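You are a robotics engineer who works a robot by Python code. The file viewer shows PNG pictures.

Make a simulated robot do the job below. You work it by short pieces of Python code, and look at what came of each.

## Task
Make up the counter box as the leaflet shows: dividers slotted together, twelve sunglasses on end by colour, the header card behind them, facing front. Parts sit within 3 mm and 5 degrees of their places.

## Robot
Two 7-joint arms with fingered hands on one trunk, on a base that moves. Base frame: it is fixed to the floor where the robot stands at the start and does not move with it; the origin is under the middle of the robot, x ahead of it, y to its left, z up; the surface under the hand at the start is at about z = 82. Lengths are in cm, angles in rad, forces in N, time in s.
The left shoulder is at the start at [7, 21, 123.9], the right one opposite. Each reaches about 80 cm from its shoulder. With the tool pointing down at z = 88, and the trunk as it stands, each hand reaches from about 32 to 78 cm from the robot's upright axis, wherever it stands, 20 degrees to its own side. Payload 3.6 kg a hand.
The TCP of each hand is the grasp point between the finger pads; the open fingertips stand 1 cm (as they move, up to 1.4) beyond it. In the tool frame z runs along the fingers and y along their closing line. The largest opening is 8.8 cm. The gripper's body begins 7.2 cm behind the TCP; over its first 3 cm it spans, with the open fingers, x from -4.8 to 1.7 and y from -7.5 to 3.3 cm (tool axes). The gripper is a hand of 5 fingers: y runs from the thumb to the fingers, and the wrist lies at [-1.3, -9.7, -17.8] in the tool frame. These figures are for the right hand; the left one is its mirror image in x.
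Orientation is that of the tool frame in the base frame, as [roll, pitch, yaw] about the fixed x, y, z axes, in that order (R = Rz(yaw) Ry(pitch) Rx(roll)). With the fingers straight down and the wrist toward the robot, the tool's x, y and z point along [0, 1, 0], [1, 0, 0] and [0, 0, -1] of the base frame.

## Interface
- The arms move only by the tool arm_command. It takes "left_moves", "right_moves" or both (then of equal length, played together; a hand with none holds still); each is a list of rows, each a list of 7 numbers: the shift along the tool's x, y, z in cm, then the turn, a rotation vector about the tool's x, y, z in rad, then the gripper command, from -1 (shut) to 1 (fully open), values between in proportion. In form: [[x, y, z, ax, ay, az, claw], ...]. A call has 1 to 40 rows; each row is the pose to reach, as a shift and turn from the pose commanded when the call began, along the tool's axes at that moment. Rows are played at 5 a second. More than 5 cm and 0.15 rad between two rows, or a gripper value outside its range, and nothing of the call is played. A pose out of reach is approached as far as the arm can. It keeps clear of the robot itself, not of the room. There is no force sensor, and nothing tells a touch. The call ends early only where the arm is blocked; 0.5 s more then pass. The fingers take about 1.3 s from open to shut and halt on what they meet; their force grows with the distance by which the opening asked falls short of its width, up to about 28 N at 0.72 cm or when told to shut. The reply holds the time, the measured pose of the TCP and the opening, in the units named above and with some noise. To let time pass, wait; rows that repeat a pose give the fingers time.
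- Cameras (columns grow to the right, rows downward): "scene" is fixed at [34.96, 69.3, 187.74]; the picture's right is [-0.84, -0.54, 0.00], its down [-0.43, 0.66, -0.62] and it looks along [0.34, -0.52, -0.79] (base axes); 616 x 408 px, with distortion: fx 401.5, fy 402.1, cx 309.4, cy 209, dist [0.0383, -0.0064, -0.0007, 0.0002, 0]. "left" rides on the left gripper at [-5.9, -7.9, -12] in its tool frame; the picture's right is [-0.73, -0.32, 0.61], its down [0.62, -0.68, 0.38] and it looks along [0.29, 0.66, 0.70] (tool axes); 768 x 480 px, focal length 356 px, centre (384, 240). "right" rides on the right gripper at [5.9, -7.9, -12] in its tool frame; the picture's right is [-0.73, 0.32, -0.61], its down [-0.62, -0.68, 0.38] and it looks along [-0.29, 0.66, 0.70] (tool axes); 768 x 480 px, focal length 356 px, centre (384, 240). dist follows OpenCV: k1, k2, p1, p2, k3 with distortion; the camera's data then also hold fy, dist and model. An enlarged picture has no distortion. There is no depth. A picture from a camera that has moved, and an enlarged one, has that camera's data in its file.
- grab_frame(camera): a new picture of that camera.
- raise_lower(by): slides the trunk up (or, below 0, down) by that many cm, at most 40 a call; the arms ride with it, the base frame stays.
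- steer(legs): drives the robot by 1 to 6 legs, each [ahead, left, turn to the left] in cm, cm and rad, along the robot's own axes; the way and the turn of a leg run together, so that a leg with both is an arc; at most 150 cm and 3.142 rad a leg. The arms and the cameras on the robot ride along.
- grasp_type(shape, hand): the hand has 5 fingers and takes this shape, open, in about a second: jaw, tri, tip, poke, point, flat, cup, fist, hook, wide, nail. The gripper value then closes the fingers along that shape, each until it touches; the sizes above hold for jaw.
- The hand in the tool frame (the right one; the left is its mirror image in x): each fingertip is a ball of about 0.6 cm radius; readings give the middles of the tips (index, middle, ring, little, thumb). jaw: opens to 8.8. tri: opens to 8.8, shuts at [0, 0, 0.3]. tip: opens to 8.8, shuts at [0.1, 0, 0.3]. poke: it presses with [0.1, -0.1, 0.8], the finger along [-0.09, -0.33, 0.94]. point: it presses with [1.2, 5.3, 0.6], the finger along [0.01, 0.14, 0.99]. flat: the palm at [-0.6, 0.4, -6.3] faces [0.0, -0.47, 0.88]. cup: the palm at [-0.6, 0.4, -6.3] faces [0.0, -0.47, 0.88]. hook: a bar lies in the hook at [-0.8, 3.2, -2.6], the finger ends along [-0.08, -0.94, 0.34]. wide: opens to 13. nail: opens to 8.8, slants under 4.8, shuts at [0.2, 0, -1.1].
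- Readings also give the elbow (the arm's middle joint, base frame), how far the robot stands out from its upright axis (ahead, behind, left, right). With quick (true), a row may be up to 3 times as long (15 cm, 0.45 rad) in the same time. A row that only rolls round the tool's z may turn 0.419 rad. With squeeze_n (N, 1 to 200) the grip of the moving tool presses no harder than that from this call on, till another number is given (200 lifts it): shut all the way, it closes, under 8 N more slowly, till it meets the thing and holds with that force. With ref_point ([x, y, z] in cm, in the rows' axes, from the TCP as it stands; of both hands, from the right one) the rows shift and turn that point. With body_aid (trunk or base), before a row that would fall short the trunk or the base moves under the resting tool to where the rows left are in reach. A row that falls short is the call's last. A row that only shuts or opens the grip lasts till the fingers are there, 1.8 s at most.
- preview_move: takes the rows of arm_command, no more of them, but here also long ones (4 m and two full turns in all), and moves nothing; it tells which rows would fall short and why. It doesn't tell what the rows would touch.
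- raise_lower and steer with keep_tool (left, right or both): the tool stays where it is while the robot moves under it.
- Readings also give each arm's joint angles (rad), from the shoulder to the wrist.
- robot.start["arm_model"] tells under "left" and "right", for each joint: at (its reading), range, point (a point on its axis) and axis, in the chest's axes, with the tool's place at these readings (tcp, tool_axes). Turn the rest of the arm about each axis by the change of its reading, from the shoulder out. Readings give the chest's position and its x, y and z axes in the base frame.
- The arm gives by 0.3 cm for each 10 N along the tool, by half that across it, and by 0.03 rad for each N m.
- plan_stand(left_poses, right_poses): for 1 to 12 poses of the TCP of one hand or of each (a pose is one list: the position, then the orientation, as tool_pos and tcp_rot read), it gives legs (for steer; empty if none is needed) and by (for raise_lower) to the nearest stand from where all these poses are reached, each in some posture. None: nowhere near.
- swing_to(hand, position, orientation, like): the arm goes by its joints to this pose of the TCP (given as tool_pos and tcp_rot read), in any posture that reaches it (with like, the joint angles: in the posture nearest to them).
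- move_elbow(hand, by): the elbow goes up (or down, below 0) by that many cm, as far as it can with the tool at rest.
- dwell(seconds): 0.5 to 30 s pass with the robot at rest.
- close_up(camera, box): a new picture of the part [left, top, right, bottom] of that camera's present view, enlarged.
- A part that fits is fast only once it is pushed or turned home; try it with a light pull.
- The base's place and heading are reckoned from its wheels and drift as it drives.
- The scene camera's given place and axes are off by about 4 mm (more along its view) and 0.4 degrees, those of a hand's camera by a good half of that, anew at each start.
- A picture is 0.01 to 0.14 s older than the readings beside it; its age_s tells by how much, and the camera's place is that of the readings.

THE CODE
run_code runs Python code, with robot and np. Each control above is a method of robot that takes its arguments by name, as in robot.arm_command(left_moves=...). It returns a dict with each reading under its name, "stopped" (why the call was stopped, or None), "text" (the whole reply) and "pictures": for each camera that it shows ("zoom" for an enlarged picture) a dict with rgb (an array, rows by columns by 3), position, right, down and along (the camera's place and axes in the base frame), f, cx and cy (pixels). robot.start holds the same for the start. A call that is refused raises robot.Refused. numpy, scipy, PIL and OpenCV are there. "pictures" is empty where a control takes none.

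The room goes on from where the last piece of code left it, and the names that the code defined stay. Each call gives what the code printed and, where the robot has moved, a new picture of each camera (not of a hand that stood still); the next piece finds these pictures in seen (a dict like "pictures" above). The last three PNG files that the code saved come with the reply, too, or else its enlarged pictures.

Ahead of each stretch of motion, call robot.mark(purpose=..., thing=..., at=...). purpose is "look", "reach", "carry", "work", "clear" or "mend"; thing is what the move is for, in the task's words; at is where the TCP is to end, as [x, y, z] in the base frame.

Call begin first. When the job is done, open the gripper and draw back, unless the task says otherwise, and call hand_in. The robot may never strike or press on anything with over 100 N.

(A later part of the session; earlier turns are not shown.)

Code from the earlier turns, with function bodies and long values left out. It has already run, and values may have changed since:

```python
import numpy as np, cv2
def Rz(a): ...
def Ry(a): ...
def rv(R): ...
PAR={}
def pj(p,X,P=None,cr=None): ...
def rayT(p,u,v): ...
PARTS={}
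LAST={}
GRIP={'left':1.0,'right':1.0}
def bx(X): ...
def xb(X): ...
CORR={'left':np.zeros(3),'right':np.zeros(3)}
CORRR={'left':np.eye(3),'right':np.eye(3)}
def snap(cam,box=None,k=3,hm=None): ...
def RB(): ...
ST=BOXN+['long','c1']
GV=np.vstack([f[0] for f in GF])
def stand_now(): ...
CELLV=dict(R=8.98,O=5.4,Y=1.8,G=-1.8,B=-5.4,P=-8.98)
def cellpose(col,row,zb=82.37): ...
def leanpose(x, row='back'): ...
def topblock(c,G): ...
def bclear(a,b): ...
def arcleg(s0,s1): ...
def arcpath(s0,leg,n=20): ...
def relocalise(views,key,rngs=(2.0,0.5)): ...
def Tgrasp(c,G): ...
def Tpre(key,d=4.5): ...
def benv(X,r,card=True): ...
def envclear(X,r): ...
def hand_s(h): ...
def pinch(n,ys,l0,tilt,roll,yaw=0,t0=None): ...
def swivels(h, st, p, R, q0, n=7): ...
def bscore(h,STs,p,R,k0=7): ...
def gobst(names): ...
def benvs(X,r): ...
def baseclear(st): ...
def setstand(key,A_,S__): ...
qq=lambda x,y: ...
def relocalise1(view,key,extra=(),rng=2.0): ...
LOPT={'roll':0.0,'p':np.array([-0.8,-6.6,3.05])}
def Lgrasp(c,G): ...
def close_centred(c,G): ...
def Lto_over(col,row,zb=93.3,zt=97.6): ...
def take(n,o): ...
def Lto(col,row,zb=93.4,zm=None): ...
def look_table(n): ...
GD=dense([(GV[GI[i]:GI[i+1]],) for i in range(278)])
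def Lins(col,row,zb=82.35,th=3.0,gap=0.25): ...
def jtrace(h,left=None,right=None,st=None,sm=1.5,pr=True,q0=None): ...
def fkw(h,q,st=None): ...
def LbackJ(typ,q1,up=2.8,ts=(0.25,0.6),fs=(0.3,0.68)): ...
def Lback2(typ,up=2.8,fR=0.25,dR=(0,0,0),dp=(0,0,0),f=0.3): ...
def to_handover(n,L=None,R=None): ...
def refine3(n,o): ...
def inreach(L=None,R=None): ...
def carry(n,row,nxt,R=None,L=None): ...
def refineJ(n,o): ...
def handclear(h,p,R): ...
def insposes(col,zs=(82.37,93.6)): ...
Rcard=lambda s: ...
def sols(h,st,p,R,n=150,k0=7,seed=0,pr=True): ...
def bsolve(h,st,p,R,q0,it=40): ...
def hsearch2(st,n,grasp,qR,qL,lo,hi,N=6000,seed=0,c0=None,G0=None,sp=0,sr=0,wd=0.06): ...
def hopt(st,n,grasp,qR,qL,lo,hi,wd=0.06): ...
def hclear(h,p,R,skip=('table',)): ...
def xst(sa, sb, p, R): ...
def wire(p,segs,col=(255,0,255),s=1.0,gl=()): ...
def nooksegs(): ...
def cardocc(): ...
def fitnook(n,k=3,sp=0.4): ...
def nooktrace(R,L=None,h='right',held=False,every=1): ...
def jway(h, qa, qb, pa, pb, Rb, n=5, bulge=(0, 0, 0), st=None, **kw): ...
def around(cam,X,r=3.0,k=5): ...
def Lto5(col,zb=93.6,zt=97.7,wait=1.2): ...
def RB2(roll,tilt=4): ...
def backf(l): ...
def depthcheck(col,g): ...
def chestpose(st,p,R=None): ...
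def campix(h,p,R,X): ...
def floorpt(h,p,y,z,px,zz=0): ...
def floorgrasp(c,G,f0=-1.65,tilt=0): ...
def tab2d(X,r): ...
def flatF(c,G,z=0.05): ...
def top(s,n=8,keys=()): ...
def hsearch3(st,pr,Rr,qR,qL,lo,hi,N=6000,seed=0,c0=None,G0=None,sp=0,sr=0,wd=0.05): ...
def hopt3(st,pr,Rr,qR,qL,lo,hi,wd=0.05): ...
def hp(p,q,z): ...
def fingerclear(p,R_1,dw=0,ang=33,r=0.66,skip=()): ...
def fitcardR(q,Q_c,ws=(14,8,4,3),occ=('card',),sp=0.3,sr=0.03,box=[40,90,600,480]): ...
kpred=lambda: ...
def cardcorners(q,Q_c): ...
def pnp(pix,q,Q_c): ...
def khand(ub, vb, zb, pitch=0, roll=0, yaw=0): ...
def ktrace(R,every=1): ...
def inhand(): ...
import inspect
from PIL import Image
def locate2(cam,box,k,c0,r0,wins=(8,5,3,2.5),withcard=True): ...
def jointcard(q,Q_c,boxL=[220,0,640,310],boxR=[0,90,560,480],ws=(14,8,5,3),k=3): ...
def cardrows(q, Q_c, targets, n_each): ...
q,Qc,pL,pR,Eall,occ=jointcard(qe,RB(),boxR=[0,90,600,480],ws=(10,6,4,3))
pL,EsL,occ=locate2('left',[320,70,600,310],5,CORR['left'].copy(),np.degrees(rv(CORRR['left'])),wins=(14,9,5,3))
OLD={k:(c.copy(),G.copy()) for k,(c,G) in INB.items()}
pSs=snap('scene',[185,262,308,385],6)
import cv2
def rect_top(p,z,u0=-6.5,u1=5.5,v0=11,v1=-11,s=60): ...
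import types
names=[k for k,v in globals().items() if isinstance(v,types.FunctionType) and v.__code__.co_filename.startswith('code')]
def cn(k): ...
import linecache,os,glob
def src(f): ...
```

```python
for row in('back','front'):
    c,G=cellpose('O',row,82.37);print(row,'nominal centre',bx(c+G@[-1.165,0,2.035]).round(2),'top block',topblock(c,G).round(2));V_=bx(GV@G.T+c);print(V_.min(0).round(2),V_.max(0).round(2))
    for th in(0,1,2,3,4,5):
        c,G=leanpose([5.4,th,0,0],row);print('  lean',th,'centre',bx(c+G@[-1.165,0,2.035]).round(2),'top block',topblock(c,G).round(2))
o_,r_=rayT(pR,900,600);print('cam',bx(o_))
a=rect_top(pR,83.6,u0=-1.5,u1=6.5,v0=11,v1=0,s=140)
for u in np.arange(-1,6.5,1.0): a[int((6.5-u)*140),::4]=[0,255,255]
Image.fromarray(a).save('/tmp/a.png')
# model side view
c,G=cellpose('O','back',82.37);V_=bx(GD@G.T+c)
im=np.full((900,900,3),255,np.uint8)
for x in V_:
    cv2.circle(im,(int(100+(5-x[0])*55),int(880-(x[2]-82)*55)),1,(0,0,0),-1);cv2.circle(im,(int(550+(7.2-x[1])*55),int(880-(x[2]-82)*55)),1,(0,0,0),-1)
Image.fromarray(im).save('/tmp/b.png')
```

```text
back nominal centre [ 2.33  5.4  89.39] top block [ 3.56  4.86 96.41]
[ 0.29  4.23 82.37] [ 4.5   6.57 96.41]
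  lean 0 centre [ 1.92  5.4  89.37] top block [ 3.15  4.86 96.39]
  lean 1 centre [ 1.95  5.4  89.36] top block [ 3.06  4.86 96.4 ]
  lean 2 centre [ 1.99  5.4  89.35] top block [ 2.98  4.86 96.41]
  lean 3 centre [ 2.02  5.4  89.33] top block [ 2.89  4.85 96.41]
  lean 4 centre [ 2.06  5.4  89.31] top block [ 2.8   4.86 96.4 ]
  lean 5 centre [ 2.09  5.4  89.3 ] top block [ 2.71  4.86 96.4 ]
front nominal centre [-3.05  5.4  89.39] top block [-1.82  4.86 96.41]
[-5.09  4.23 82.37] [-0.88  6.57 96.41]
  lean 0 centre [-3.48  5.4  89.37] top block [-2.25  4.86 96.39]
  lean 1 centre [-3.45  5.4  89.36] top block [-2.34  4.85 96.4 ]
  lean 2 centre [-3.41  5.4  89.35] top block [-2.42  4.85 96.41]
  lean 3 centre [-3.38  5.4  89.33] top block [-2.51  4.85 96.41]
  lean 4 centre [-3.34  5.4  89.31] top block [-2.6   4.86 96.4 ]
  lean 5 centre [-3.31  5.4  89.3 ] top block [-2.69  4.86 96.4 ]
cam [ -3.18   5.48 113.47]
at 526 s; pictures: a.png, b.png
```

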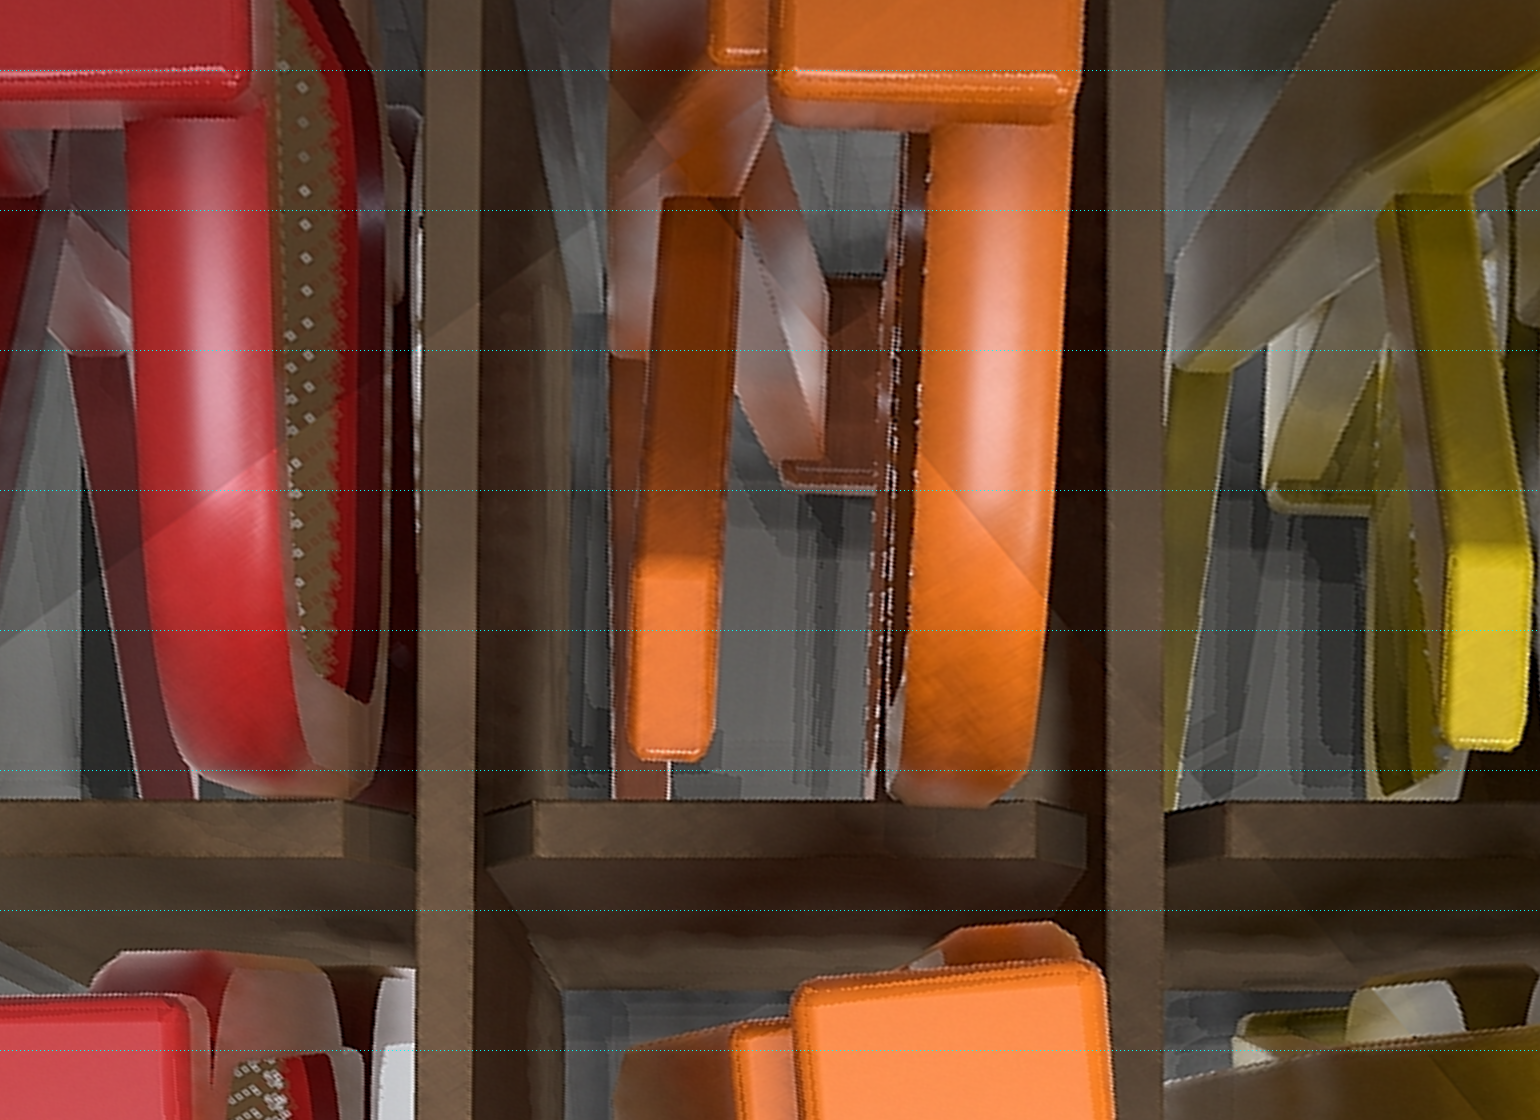

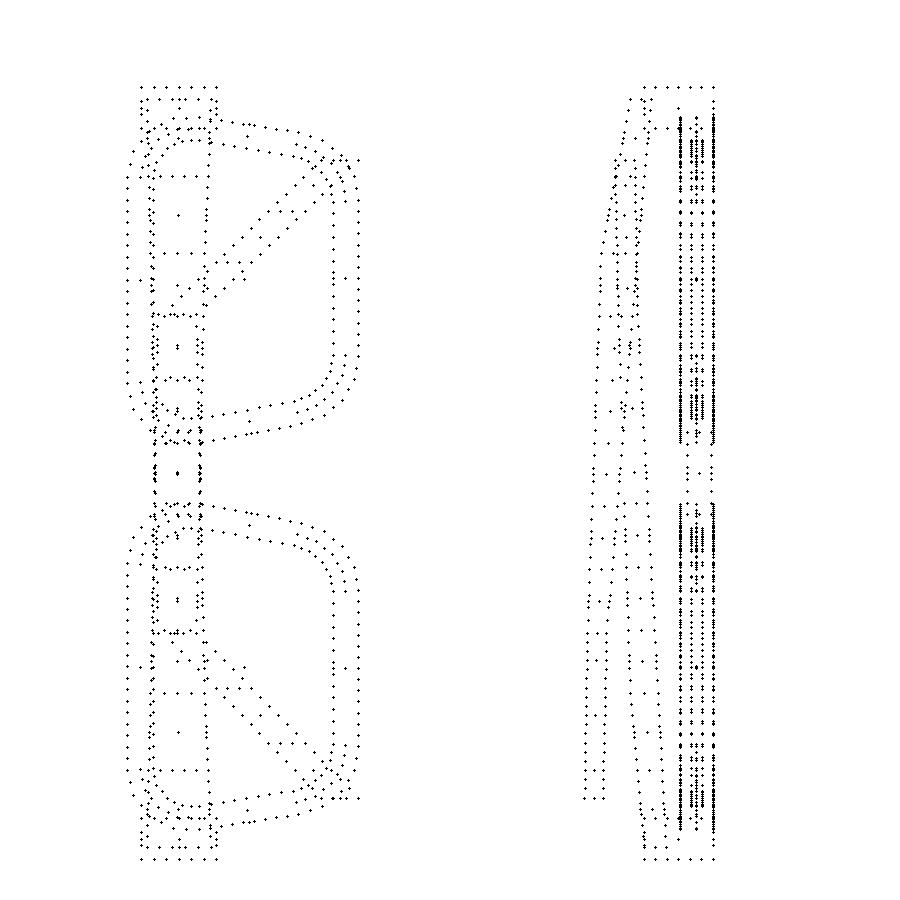

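```python
for m in ST:
    R_,c_,h_=PARTS[m](PAR);print(m,bx(c_).round(2),np.round(h_,3),np.degrees(rv(RB().T@R_)).round(1))
print(os.getcwd(),len(glob.glob('*.png')),sorted(glob.glob('*_zoom.png'))[-3:])
print('scene cam',bx(rayT(pSs,300,300)[0]),'left cam',bx(rayT(pL,300,300)[0]))
Image.fromarray(snap('left',[440,115,560,215],10)['rgb']).save('/tmp/a.png')
a=rect_top(pSs,92.5,u0=-7,u1=7,v0=11.5,v1=-11.5,s=70)
for u in np.arange(-6,7,1.0): a[int((7-u)*70),::4]=[0,255,255]
Image.fromarray(a).save('/tmp/b.png')
```

```text
boxF [-5.76  0.   87.33] [ 0.14 10.94  5.18] [0. 0. 0.]
boxB [ 5.76 -0.   87.33] [ 0.14 10.94  5.18] [0. 0. 0.]
boxL [-0.   10.8  87.33] [5.9  0.14 5.18] [0. 0. 0.]
boxR [  0.   -10.8   87.33] [5.9  0.14 5.18] [0. 0. 0.]
boxI [ 4.95  0.   86.92] [ 0.06 10.66  4.77] [0. 0. 0.]
long [-0.34 -0.   87.07] [ 0.15 10.59  4.71] [0. 0. 0.]
c1 [-0.38 -7.2  87.08] [0.15 5.18 4.7 ] [  0.   0. -90.]
c2 [-0.38 -3.6  87.08] [0.15 5.18 4.7 ] [  0.   0. -90.]
c3 [-0.38  0.   87.08] [0.15 5.18 4.7 ] [  0.   0. -90.]
c4 [-0.38  3.6  87.08] [0.15 5.18 4.7 ] [  0.   0. -90.]
c5 [-0.38  7.2  87.08] [0.15 5.18 4.7 ] [  0.   0. -90.]
/workdir/runs/start0 5 []
scene cam [-42.48  10.28 187.52] left cam [ -0.98  33.3  123.59]
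at 526 s; pictures: a.png, b.png
```

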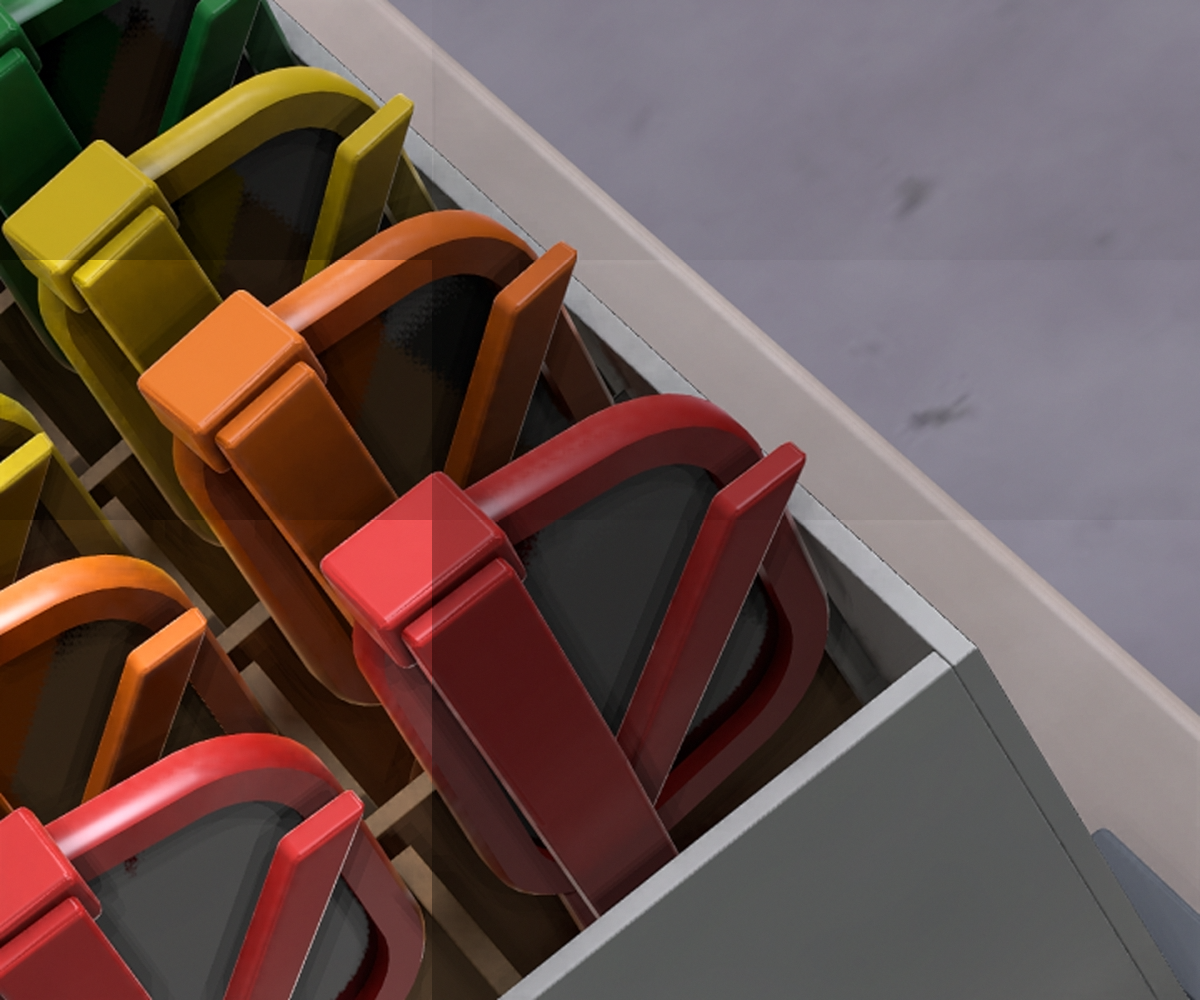

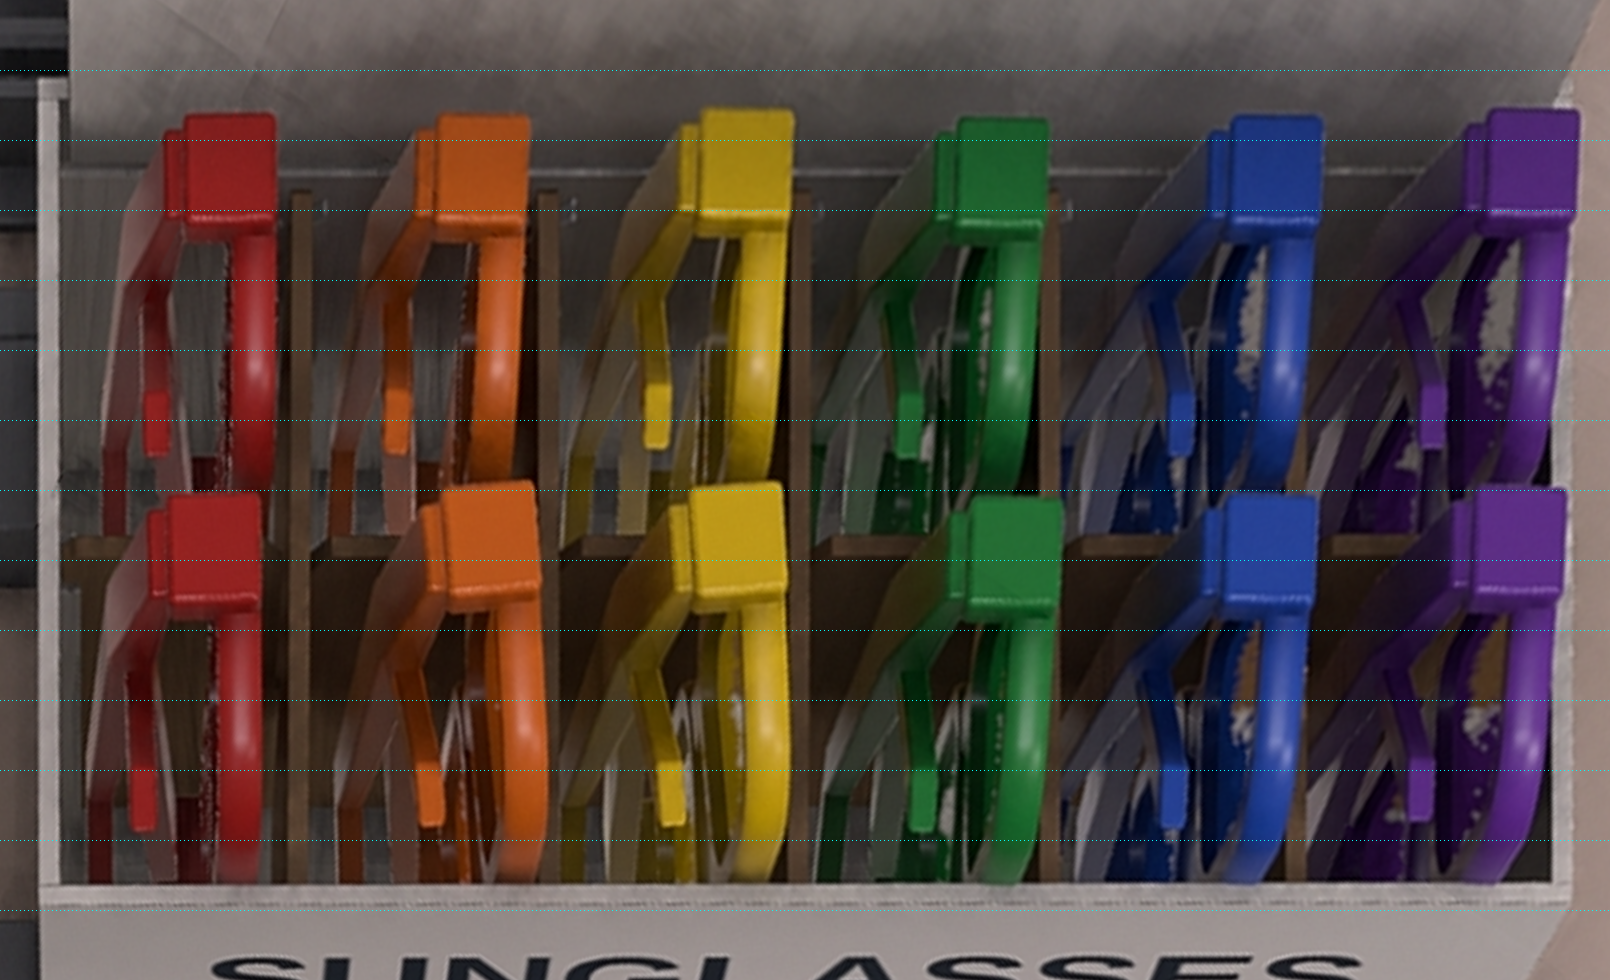

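```python
pL6,EsL,occ=locate2('left',[360,75,570,300],6,CORR['left'].copy(),np.degrees(rv(CORRR['left'])),wins=(10,6,4,3))
def rect_side(p,v,u0,u1,z0=88.5,z1=97,s=70):
    us=np.arange(u1,u0,-1/s);zs=np.arange(z1,z0,-1/s);Z_,U_=np.meshgrid(zs,us,indexing='ij')
    X=xb(np.stack([U_.ravel(),np.full(U_.size,v),Z_.ravel()],1));px=pj(p,X).astype(np.float32)
    return cv2.remap(p['rgb'],px[:,0].reshape(U_.shape),px[:,1].reshape(U_.shape),cv2.INTER_CUBIC)
def gam(a,g=0.6): return (255*(a/255.)**g).astype(np.uint8)
ROWS={'back':['R2','O2','Y1','G2','B1','P1'],'front':['R1','O1','Y2','G1','B2','P2']}
for row,fn,(u0,u1) in(('back','a',(-1,4.6)),('front','b',(-6.2,-0.6))):
    ims=[]
    for n_ in ROWS[row]:
        v=topblock(*OLD[n_])[1];a=gam(rect_side(pL6,v-0.05,u0,u1,z0=88,s=66))
        for u in np.arange(np.ceil(u0),u1,1.0): a[::5,int((u1-u)*66)]=[0,255,255]
        a[int((97-92.51)*66),::5]=[255,255,0]
        ims.append(a)
    Image.fromarray(np.vstack([np.hstack(ims[:3]),np.hstack(ims[3:])])).save(f'/tmp/{fn}.png')
```

```text
left box edges 15 [('boxF', 1, -1, 1), ('boxF', 2, -1, 1), ('boxB', 1, 1, 1), ('boxB', 2, 1, 1), ('boxL', 0, -1, 1), ('boxL', 0, 1, 1), ('boxR', 0, 1, 1), ('boxI', 1, -1, 1), ('boxI', 1, 1, 1), ('c1', 1, -1, 1), ('c1', 1, 1, 1), ('c2', 1, -1, 1), ('c3', 1, -1, 1), ('c4', 1, -1, 1), ('c5', 1, -1, 1)] rms 0.75 [ 0.03 -0.1   0.24 -0.   -0.   -0.  ]
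at 526 s; pictures: a.png, b.png
```

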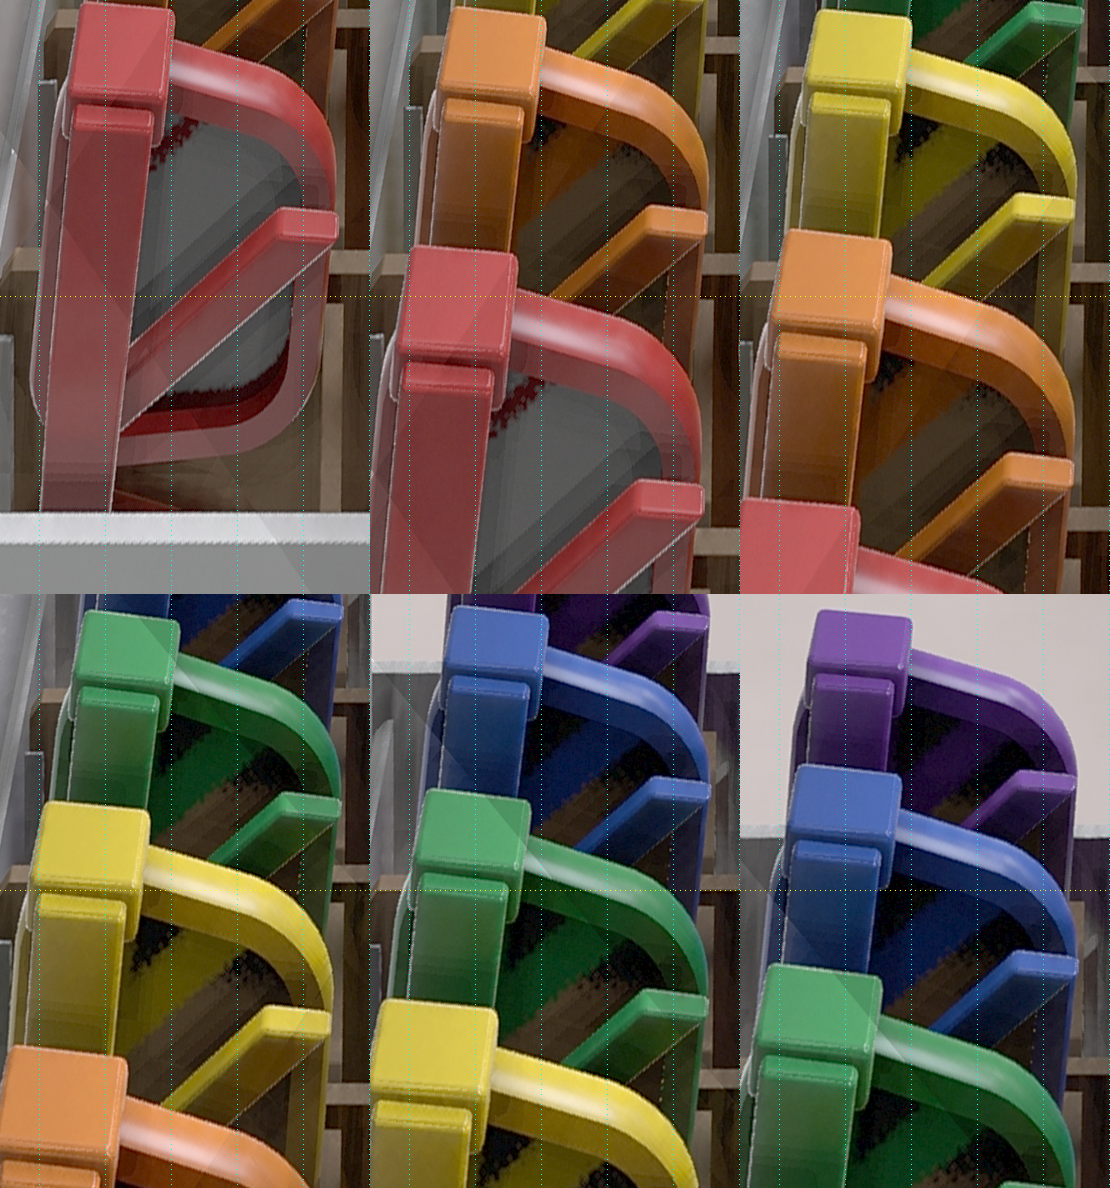

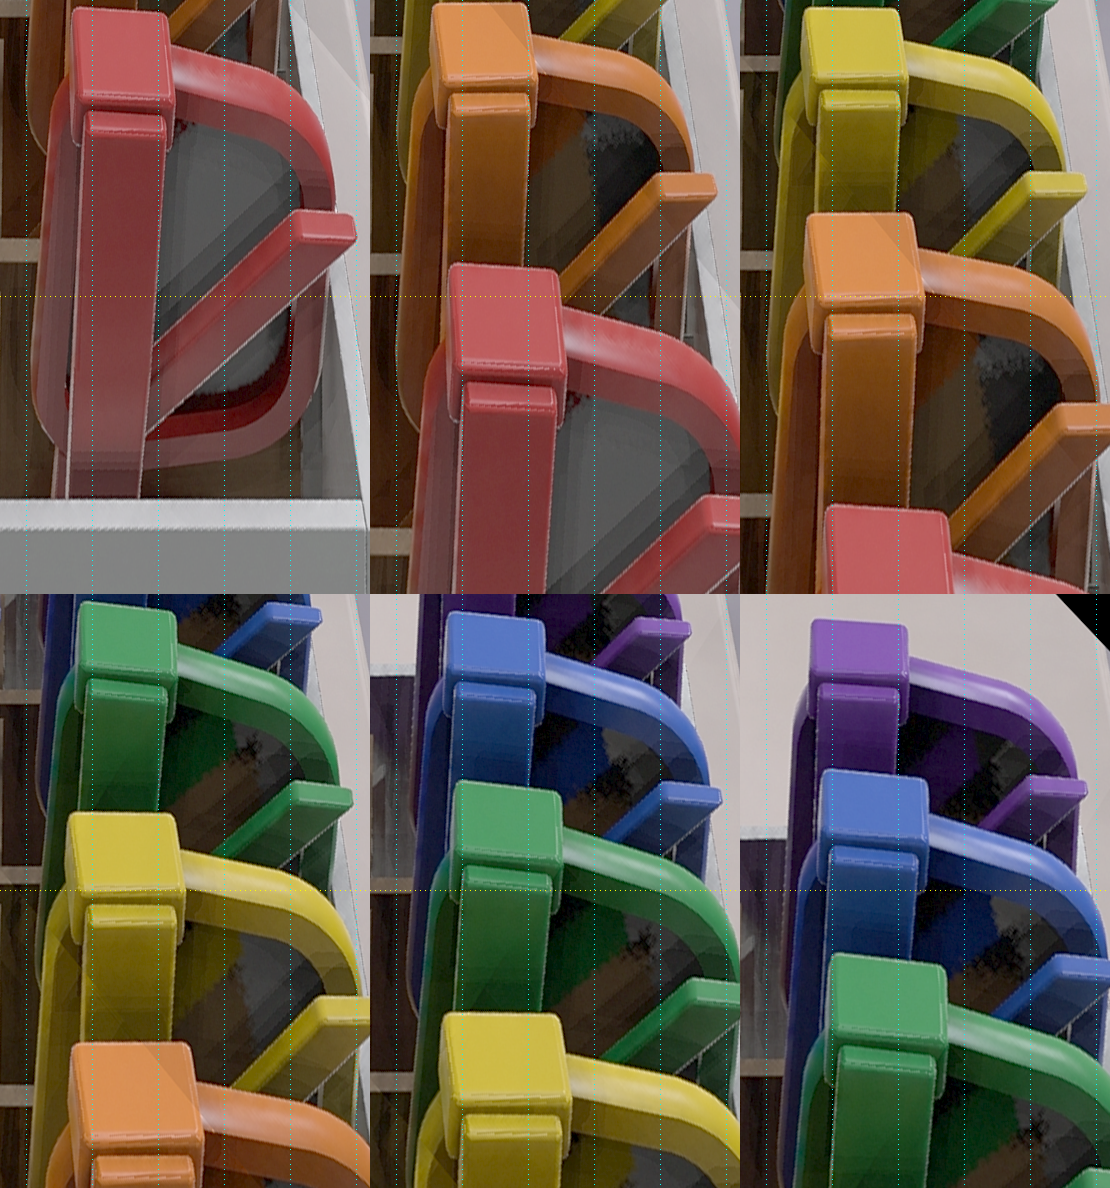

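```python
from scipy.ndimage import gaussian_filter
def edgeline(p,v,uc,z0,z1,th0=4.0,rng=0.22,s=150,dth=3.0):
    # strongest straight near-vertical edge through about (uc at z mid); returns u at mid, lean (deg, + = forward), score
    zm=(z0+z1)/2;a=rect_side(p,v,uc-0.8,uc+0.8,z0,z1,s).astype(np.float32);a=np.sqrt(a+8);a=gaussian_filter(a,(3,1.2,0));g=np.gradient(a,axis=1)
    zs=z1-np.arange(a.shape[0])/s;best=[]
    for th in np.arange(th0-dth,th0+dth,0.1):
        du=np.arange(-rng,rng,0.004);x=((0.8-du[None,:]+(zs[:,None]-zm)*np.tan(np.radians(th)))*s).astype(np.float32);y=np.repeat(np.arange(a.shape[0],dtype=np.float32)[:,None],len(du),1)
        sc=np.linalg.norm(cv2.remap(g,x,y,cv2.INTER_LINEAR),axis=2);sc=np.sqrt(sc).mean(0);i=sc.argmax();best.append((sc[i],uc+du[i],th))
    b=max(best);return b[1],b[2],b[0]
def sideplot(p,v,u0,u1,lines,s=66):
    a=gam(rect_side(p,v,u0,u1,z0=88.5,s=s)).copy()
    for (u,th,_),z0,z1 in lines:
        for z in np.arange(z0,z1,0.15): a[int((97-z)*s),int(round((u1-(u-(z-(z0+z1)/2)*np.tan(np.radians(th))))*s))]=[0,255,255]
    return a
LEAN={}
for row,fn,(u0,u1) in(('back','a',(-1,4.6)),('front','b',(-6.2,-0.6))):
    ims=[]
    for n_ in ROWS[row]:
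        tb=topblock(*OLD[n_]);v=tb[1]-0.3;L_=[]
        zb=(91.2,94.6) if row=='front' or n_=='R2' else (93.2,94.7)
        L_.append((edgeline(pL6,v,tb[0]+(1.16 if row=='front' or n_=='R2' else 1.02),*zb,rng=0.12),*zb))
        zr=(91.2,93.0);L_.append((edgeline(pL6,v,tb[0]-3.06,*zr,rng=0.12),*zr))
        print(n_,[np.round(l[0],2).tolist() for l in L_]);LEAN[n_]=L_
        ims.append(sideplot(pL6,v,u0,u1,L_,s=90))
    Image.fromarray(np.vstack([np.hstack(ims[:3]),np.hstack(ims[3:])])).save(f'/tmp/{fn}.png')
```

```text
R2 [[4.04, 5.3, 1.19], [-0.3, 6.8, 0.64]]
O2 [[3.67, 5.1, 1.39], [-0.29, 4.8, 0.73]]
Y1 [[3.93, 4.1, 1.42], [-0.28, 4.1, 0.77]]
G2 [[3.88, 6.2, 1.14], [-0.31, 5.2, 0.62]]
B1 [[3.88, 5.6, 1.05], [-0.36, 5.6, 0.61]]
P1 [[3.89, 4.3, 1.42], [-0.28, 4.8, 0.59]]
R1 [[-1.2, 5.7, 0.92], [-5.55, 4.7, 0.89]]
O1 [[-1.08, 3.9, 1.1], [-5.37, 3.7, 0.99]]
Y2 [[-1.11, 4.9, 0.91], [-5.39, 4.0, 0.56]]
G1 [[-1.25, 5.2, 1.06], [-5.66, 3.2, 0.69]]
B2 [[-1.27, 4.6, 0.89], [-5.67, 4.6, 0.6]]
P2 [[-1.29, 3.4, 1.13], [-5.69, 2.5, 0.55]]
at 526 s; pictures: a.png, b.png
```

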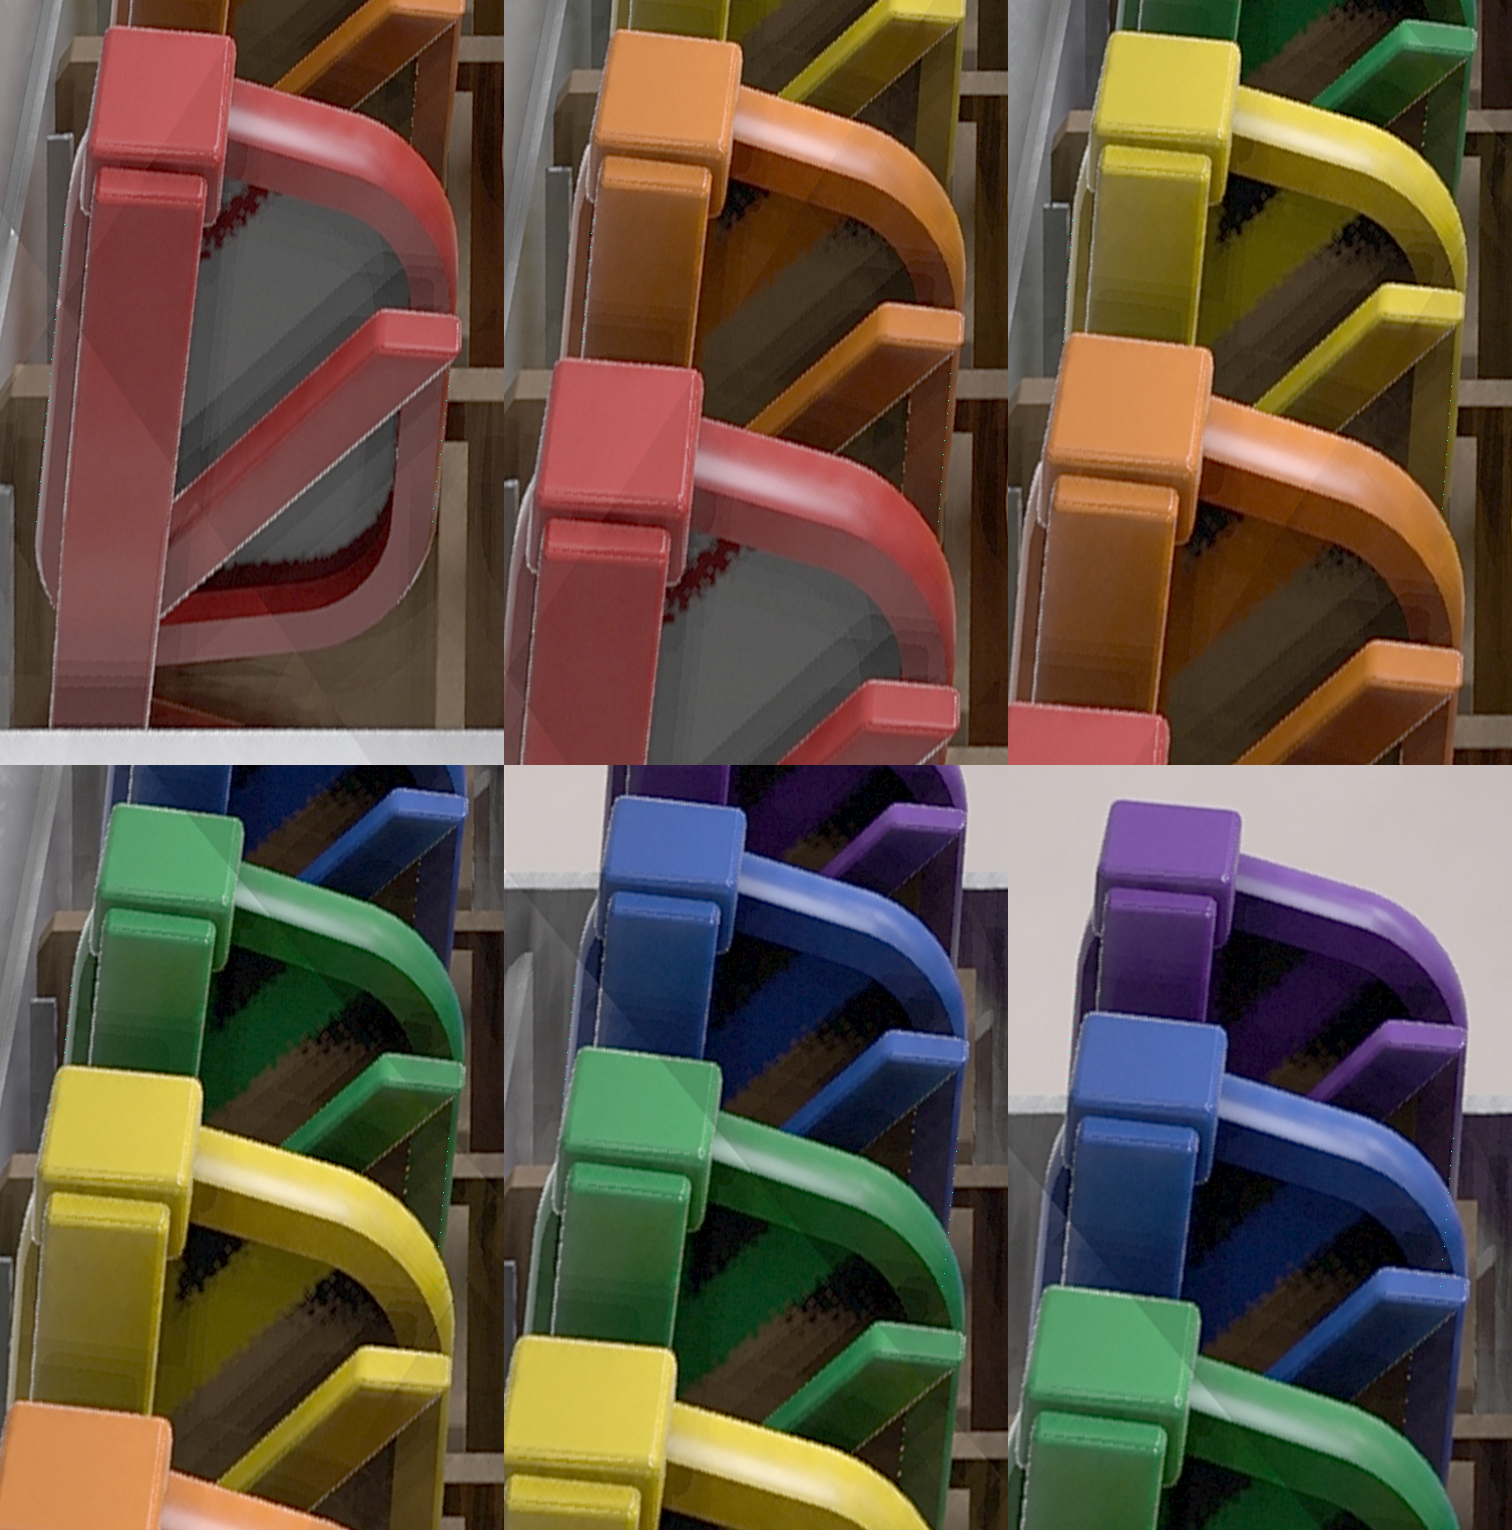

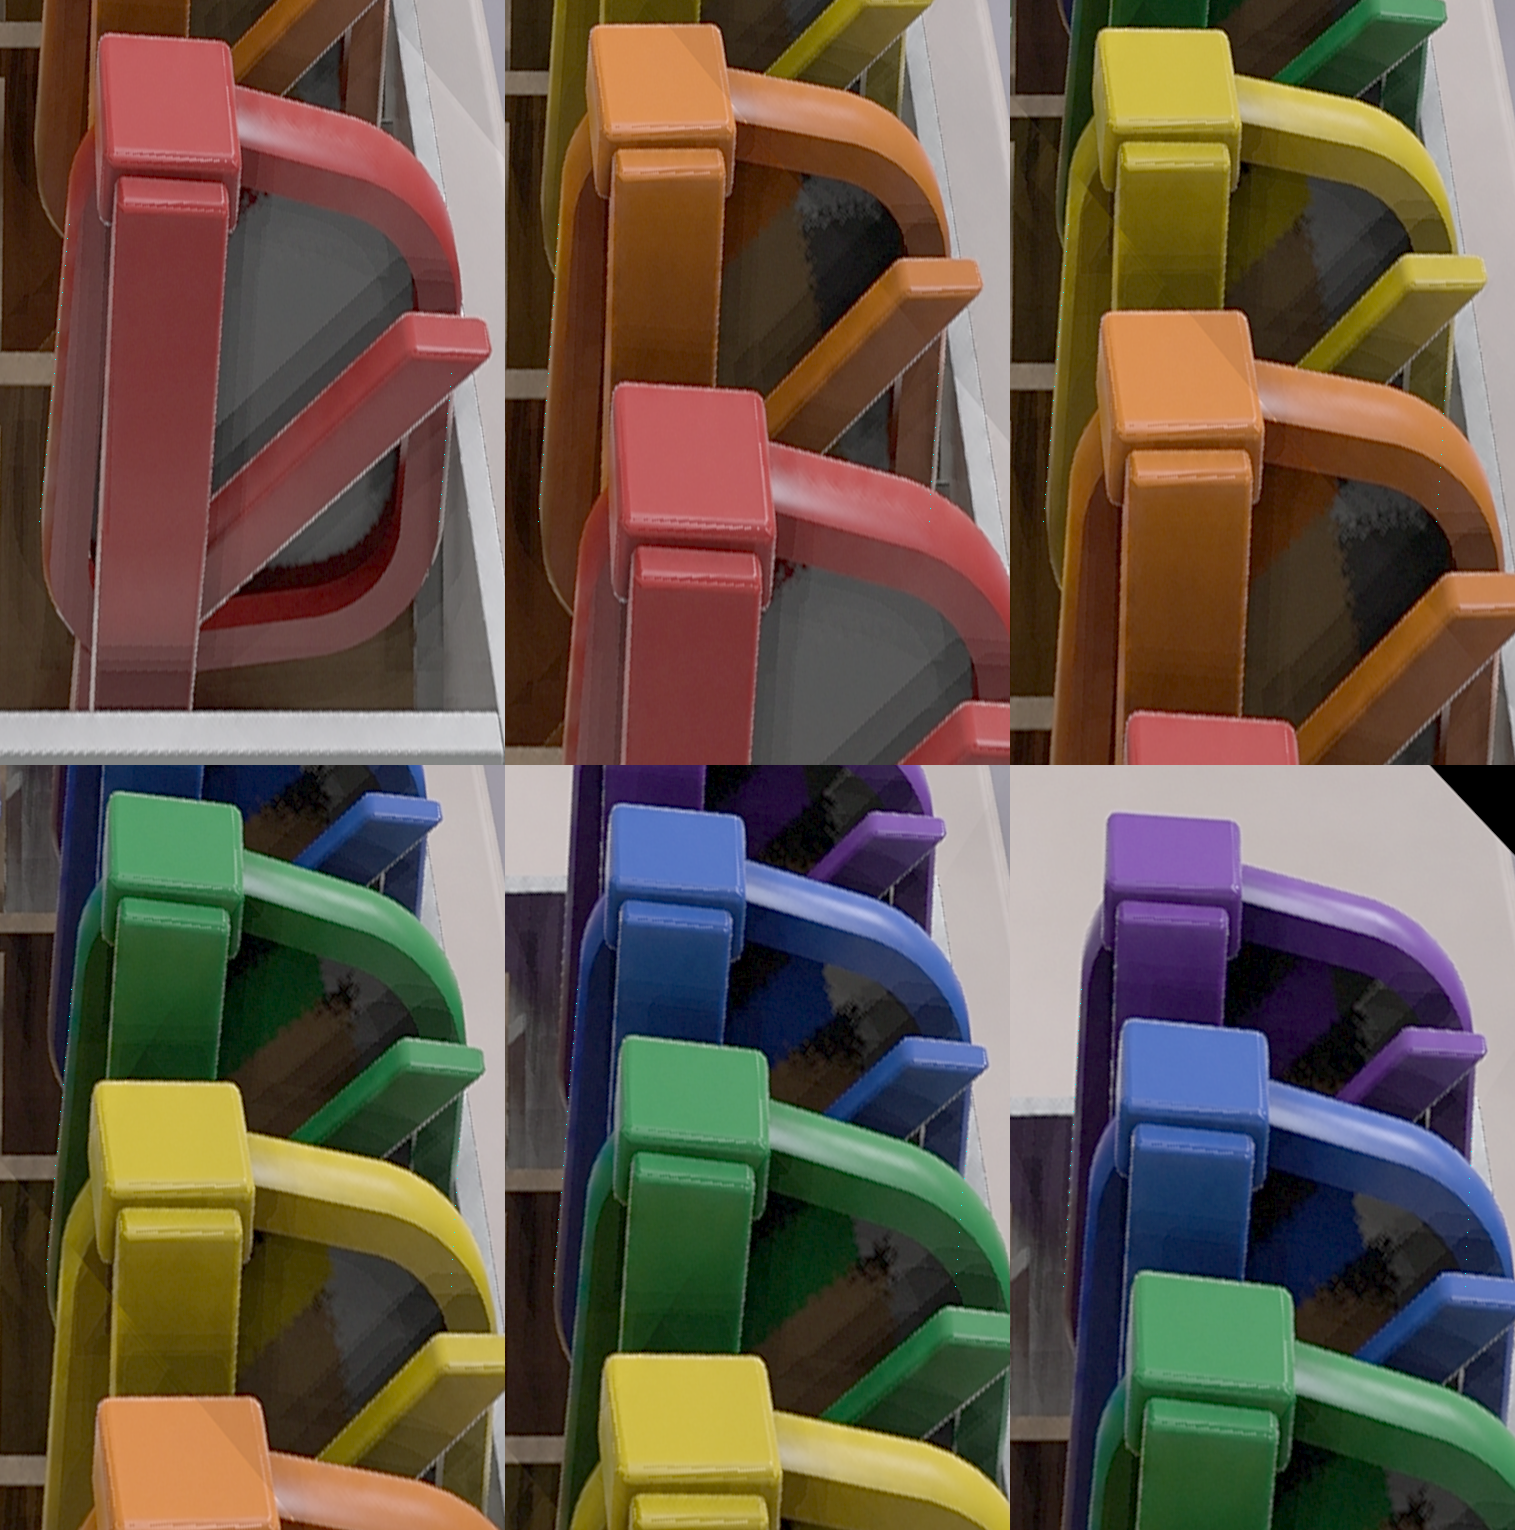

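```python
HU,HV,ZT_=0.715,0.64,96.42
def blockframe(u,v,lean,yaw): return xb(np.array([u,v,ZT_])),RB()@Ry(-lean)@Rz(yaw)
def rect_block(p,u,v,lean,yaw,r=1.3,s=160):
    c_,Q_=blockframe(u,v,lean,yaw);t=np.arange(r,-r,-1/s);A_,B_=np.meshgrid(t,t,indexing='ij')
    px=pj(p,np.stack([A_.ravel(),B_.ravel(),0*A_.ravel()],1)@Q_.T+c_).astype(np.float32)
    return cv2.remap(p['rgb'],px[:,0].reshape(A_.shape),px[:,1].reshape(A_.shape),cv2.INTER_CUBIC)
def blockfit(p,u,v,lean,yaw,rngs=(0.3,0.08),r=1.3,s=160,pr=False):
    for rng in rngs:
        c_,Q_=blockframe(u,v,lean,yaw);cam=(rayT(p,10,10)[0]-c_)@Q_;a0=rect_block(p,u,v,lean,yaw,r,s);a=np.sqrt(a0.astype(np.float32)+8);res=[]
        for ax,H,L_ in((0,HU,0.45),(1,HV,0.5)):
            sg=-np.sign(cam[ax]) if abs(cam[ax])>0.8 else (1 if ax==0 else -1);ta=max(0,-sg*cam[ax]+H)/cam[2];e=sg*(H+0.1*(np.hypot(1,ta)-1-ta))
            g=np.gradient(gaussian_filter(a,(1.5,3,0) if ax==0 else (3,1.5,0)),axis=ax);t=np.linspace(-L_,L_,40);best=[]
            for th in np.arange(-5,5.01,0.1):
                d=np.arange(-rng,rng,0.004);n_=e+d[None,:]+(-1 if ax==0 else 1)*t[:,None]*np.tan(np.radians(th));t_=np.repeat(t[:,None],len(d),1)
                A_,B_=(n_,t_) if ax==0 else (t_,n_)
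                gv=cv2.remap(g,((r-B_)*s).astype(np.float32),((r-A_)*s).astype(np.float32),cv2.INTER_LINEAR)
                top=np.median(a[int((r-.3)*s):int((r+.3)*s),int((r-.3)*s):int((r+.3)*s)].reshape(-1,3),0)
                inn=cv2.remap(a,((r-(B_-(sg*0.14 if ax==1 else 0)))*s).astype(np.float32),((r-(A_-(sg*0.14 if ax==0 else 0)))*s).astype(np.float32),cv2.INTER_LINEAR)
                sc=np.sqrt(np.linalg.norm(gv,axis=2)).mean(0)*np.exp(-np.linalg.norm(inn-top,axis=2).mean(0)/8);i=sc.argmax();best.append((sc[i],d[i],th))
            res.append(max(best))
        u+=res[0][1];v+=res[1][1];yaw+=(res[0][2]+res[1][2])/2
    if pr: print('   edges',np.round(res,2).tolist())
    a0=rect_block(p,u,v,lean,yaw,r,s).copy();cv2.rectangle(a0,(int((r-HV)*s),int((r-HU)*s)),(int((r+HV)*s),int((r+HU)*s)),(0,255,255),1)
    return np.array([u,v,lean,yaw]),a0,res
LEAN0=dict(R2=5.2,O2=5.0,Y1=4.1,G2=5.6,B1=5.4,P1=4.4,R1=4.6,O1=3.8,Y2=4.0,G1=5.0,B2=4.6,P2=3.3)
BL={};ims=[]
for n_ in ROWS['back']+ROWS['front']:
    tb=topblock(*OLD[n_]);x0=(tb[0]-0.08,tb[1],LEAN0[n_],{'O1':4,'Y2':3}.get(n_,-0.5));o=[]
    for p_ in (pSs,pL6)+((pR,) if n_ in('R2','O2','Y1','O1','G2') else ()):
        x,a0,res=blockfit(p_,*x0);o.append(x)
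        if p_ is pSs: ims.append(cv2.resize(a0,(260,260)))
    BL[n_]=o;print(n_,CELLV[n_[0]],[np.round(x[[0,1,3]],2).tolist() for x in o])
Image.fromarray(np.vstack([np.hstack(ims[:6]),np.hstack(ims[6:])])).save('/tmp/a.png')
```

```text
R2 8.96 [[2.7, 8.31, 1.75], [2.78, 8.36, -0.85], [2.73, 8.49, 0.45]]
O2 5.4 [[2.69, 4.84, -2.1], [2.77, 4.92, -2.15], [2.71, 4.83, -1.85]]
Y1 1.8 [[2.76, 1.23, -0.95], [2.83, 1.29, -2.35], [2.8, 1.23, -2.1]]
G2 -1.8 [[2.64, -2.26, -0.95], [2.72, -2.22, 0.35], [2.64, -2.27, -1.95]]
B1 -5.4 [[2.68, -6.06, -1.25], [2.76, -5.97, 0.75]]
P1 -8.93 [[2.78, -9.54, -1.4], [2.79, -9.44, -1.65]]
R1 8.96 [[-2.47, 8.5, 1.0], [-2.47, 8.59, -0.3]]
O1 5.4 [[-2.34, 4.72, 4.3], [-2.36, 4.79, 3.75], [-2.35, 4.71, 5.25]]
Y2 1.8 [[-2.36, 1.32, 3.7], [-2.37, 1.4, 3.45]]
G1 -1.8 [[-2.53, -2.48, -2.1], [-2.57, -2.4, -2.35]]
B2 -5.4 [[-2.49, -5.97, -2.6], [-2.54, -5.88, -2.3]]
P2 -8.93 [[-2.37, -9.36, -2.2], [-2.43, -9.26, -0.95]]
at 526 s; pictures: a.png
```

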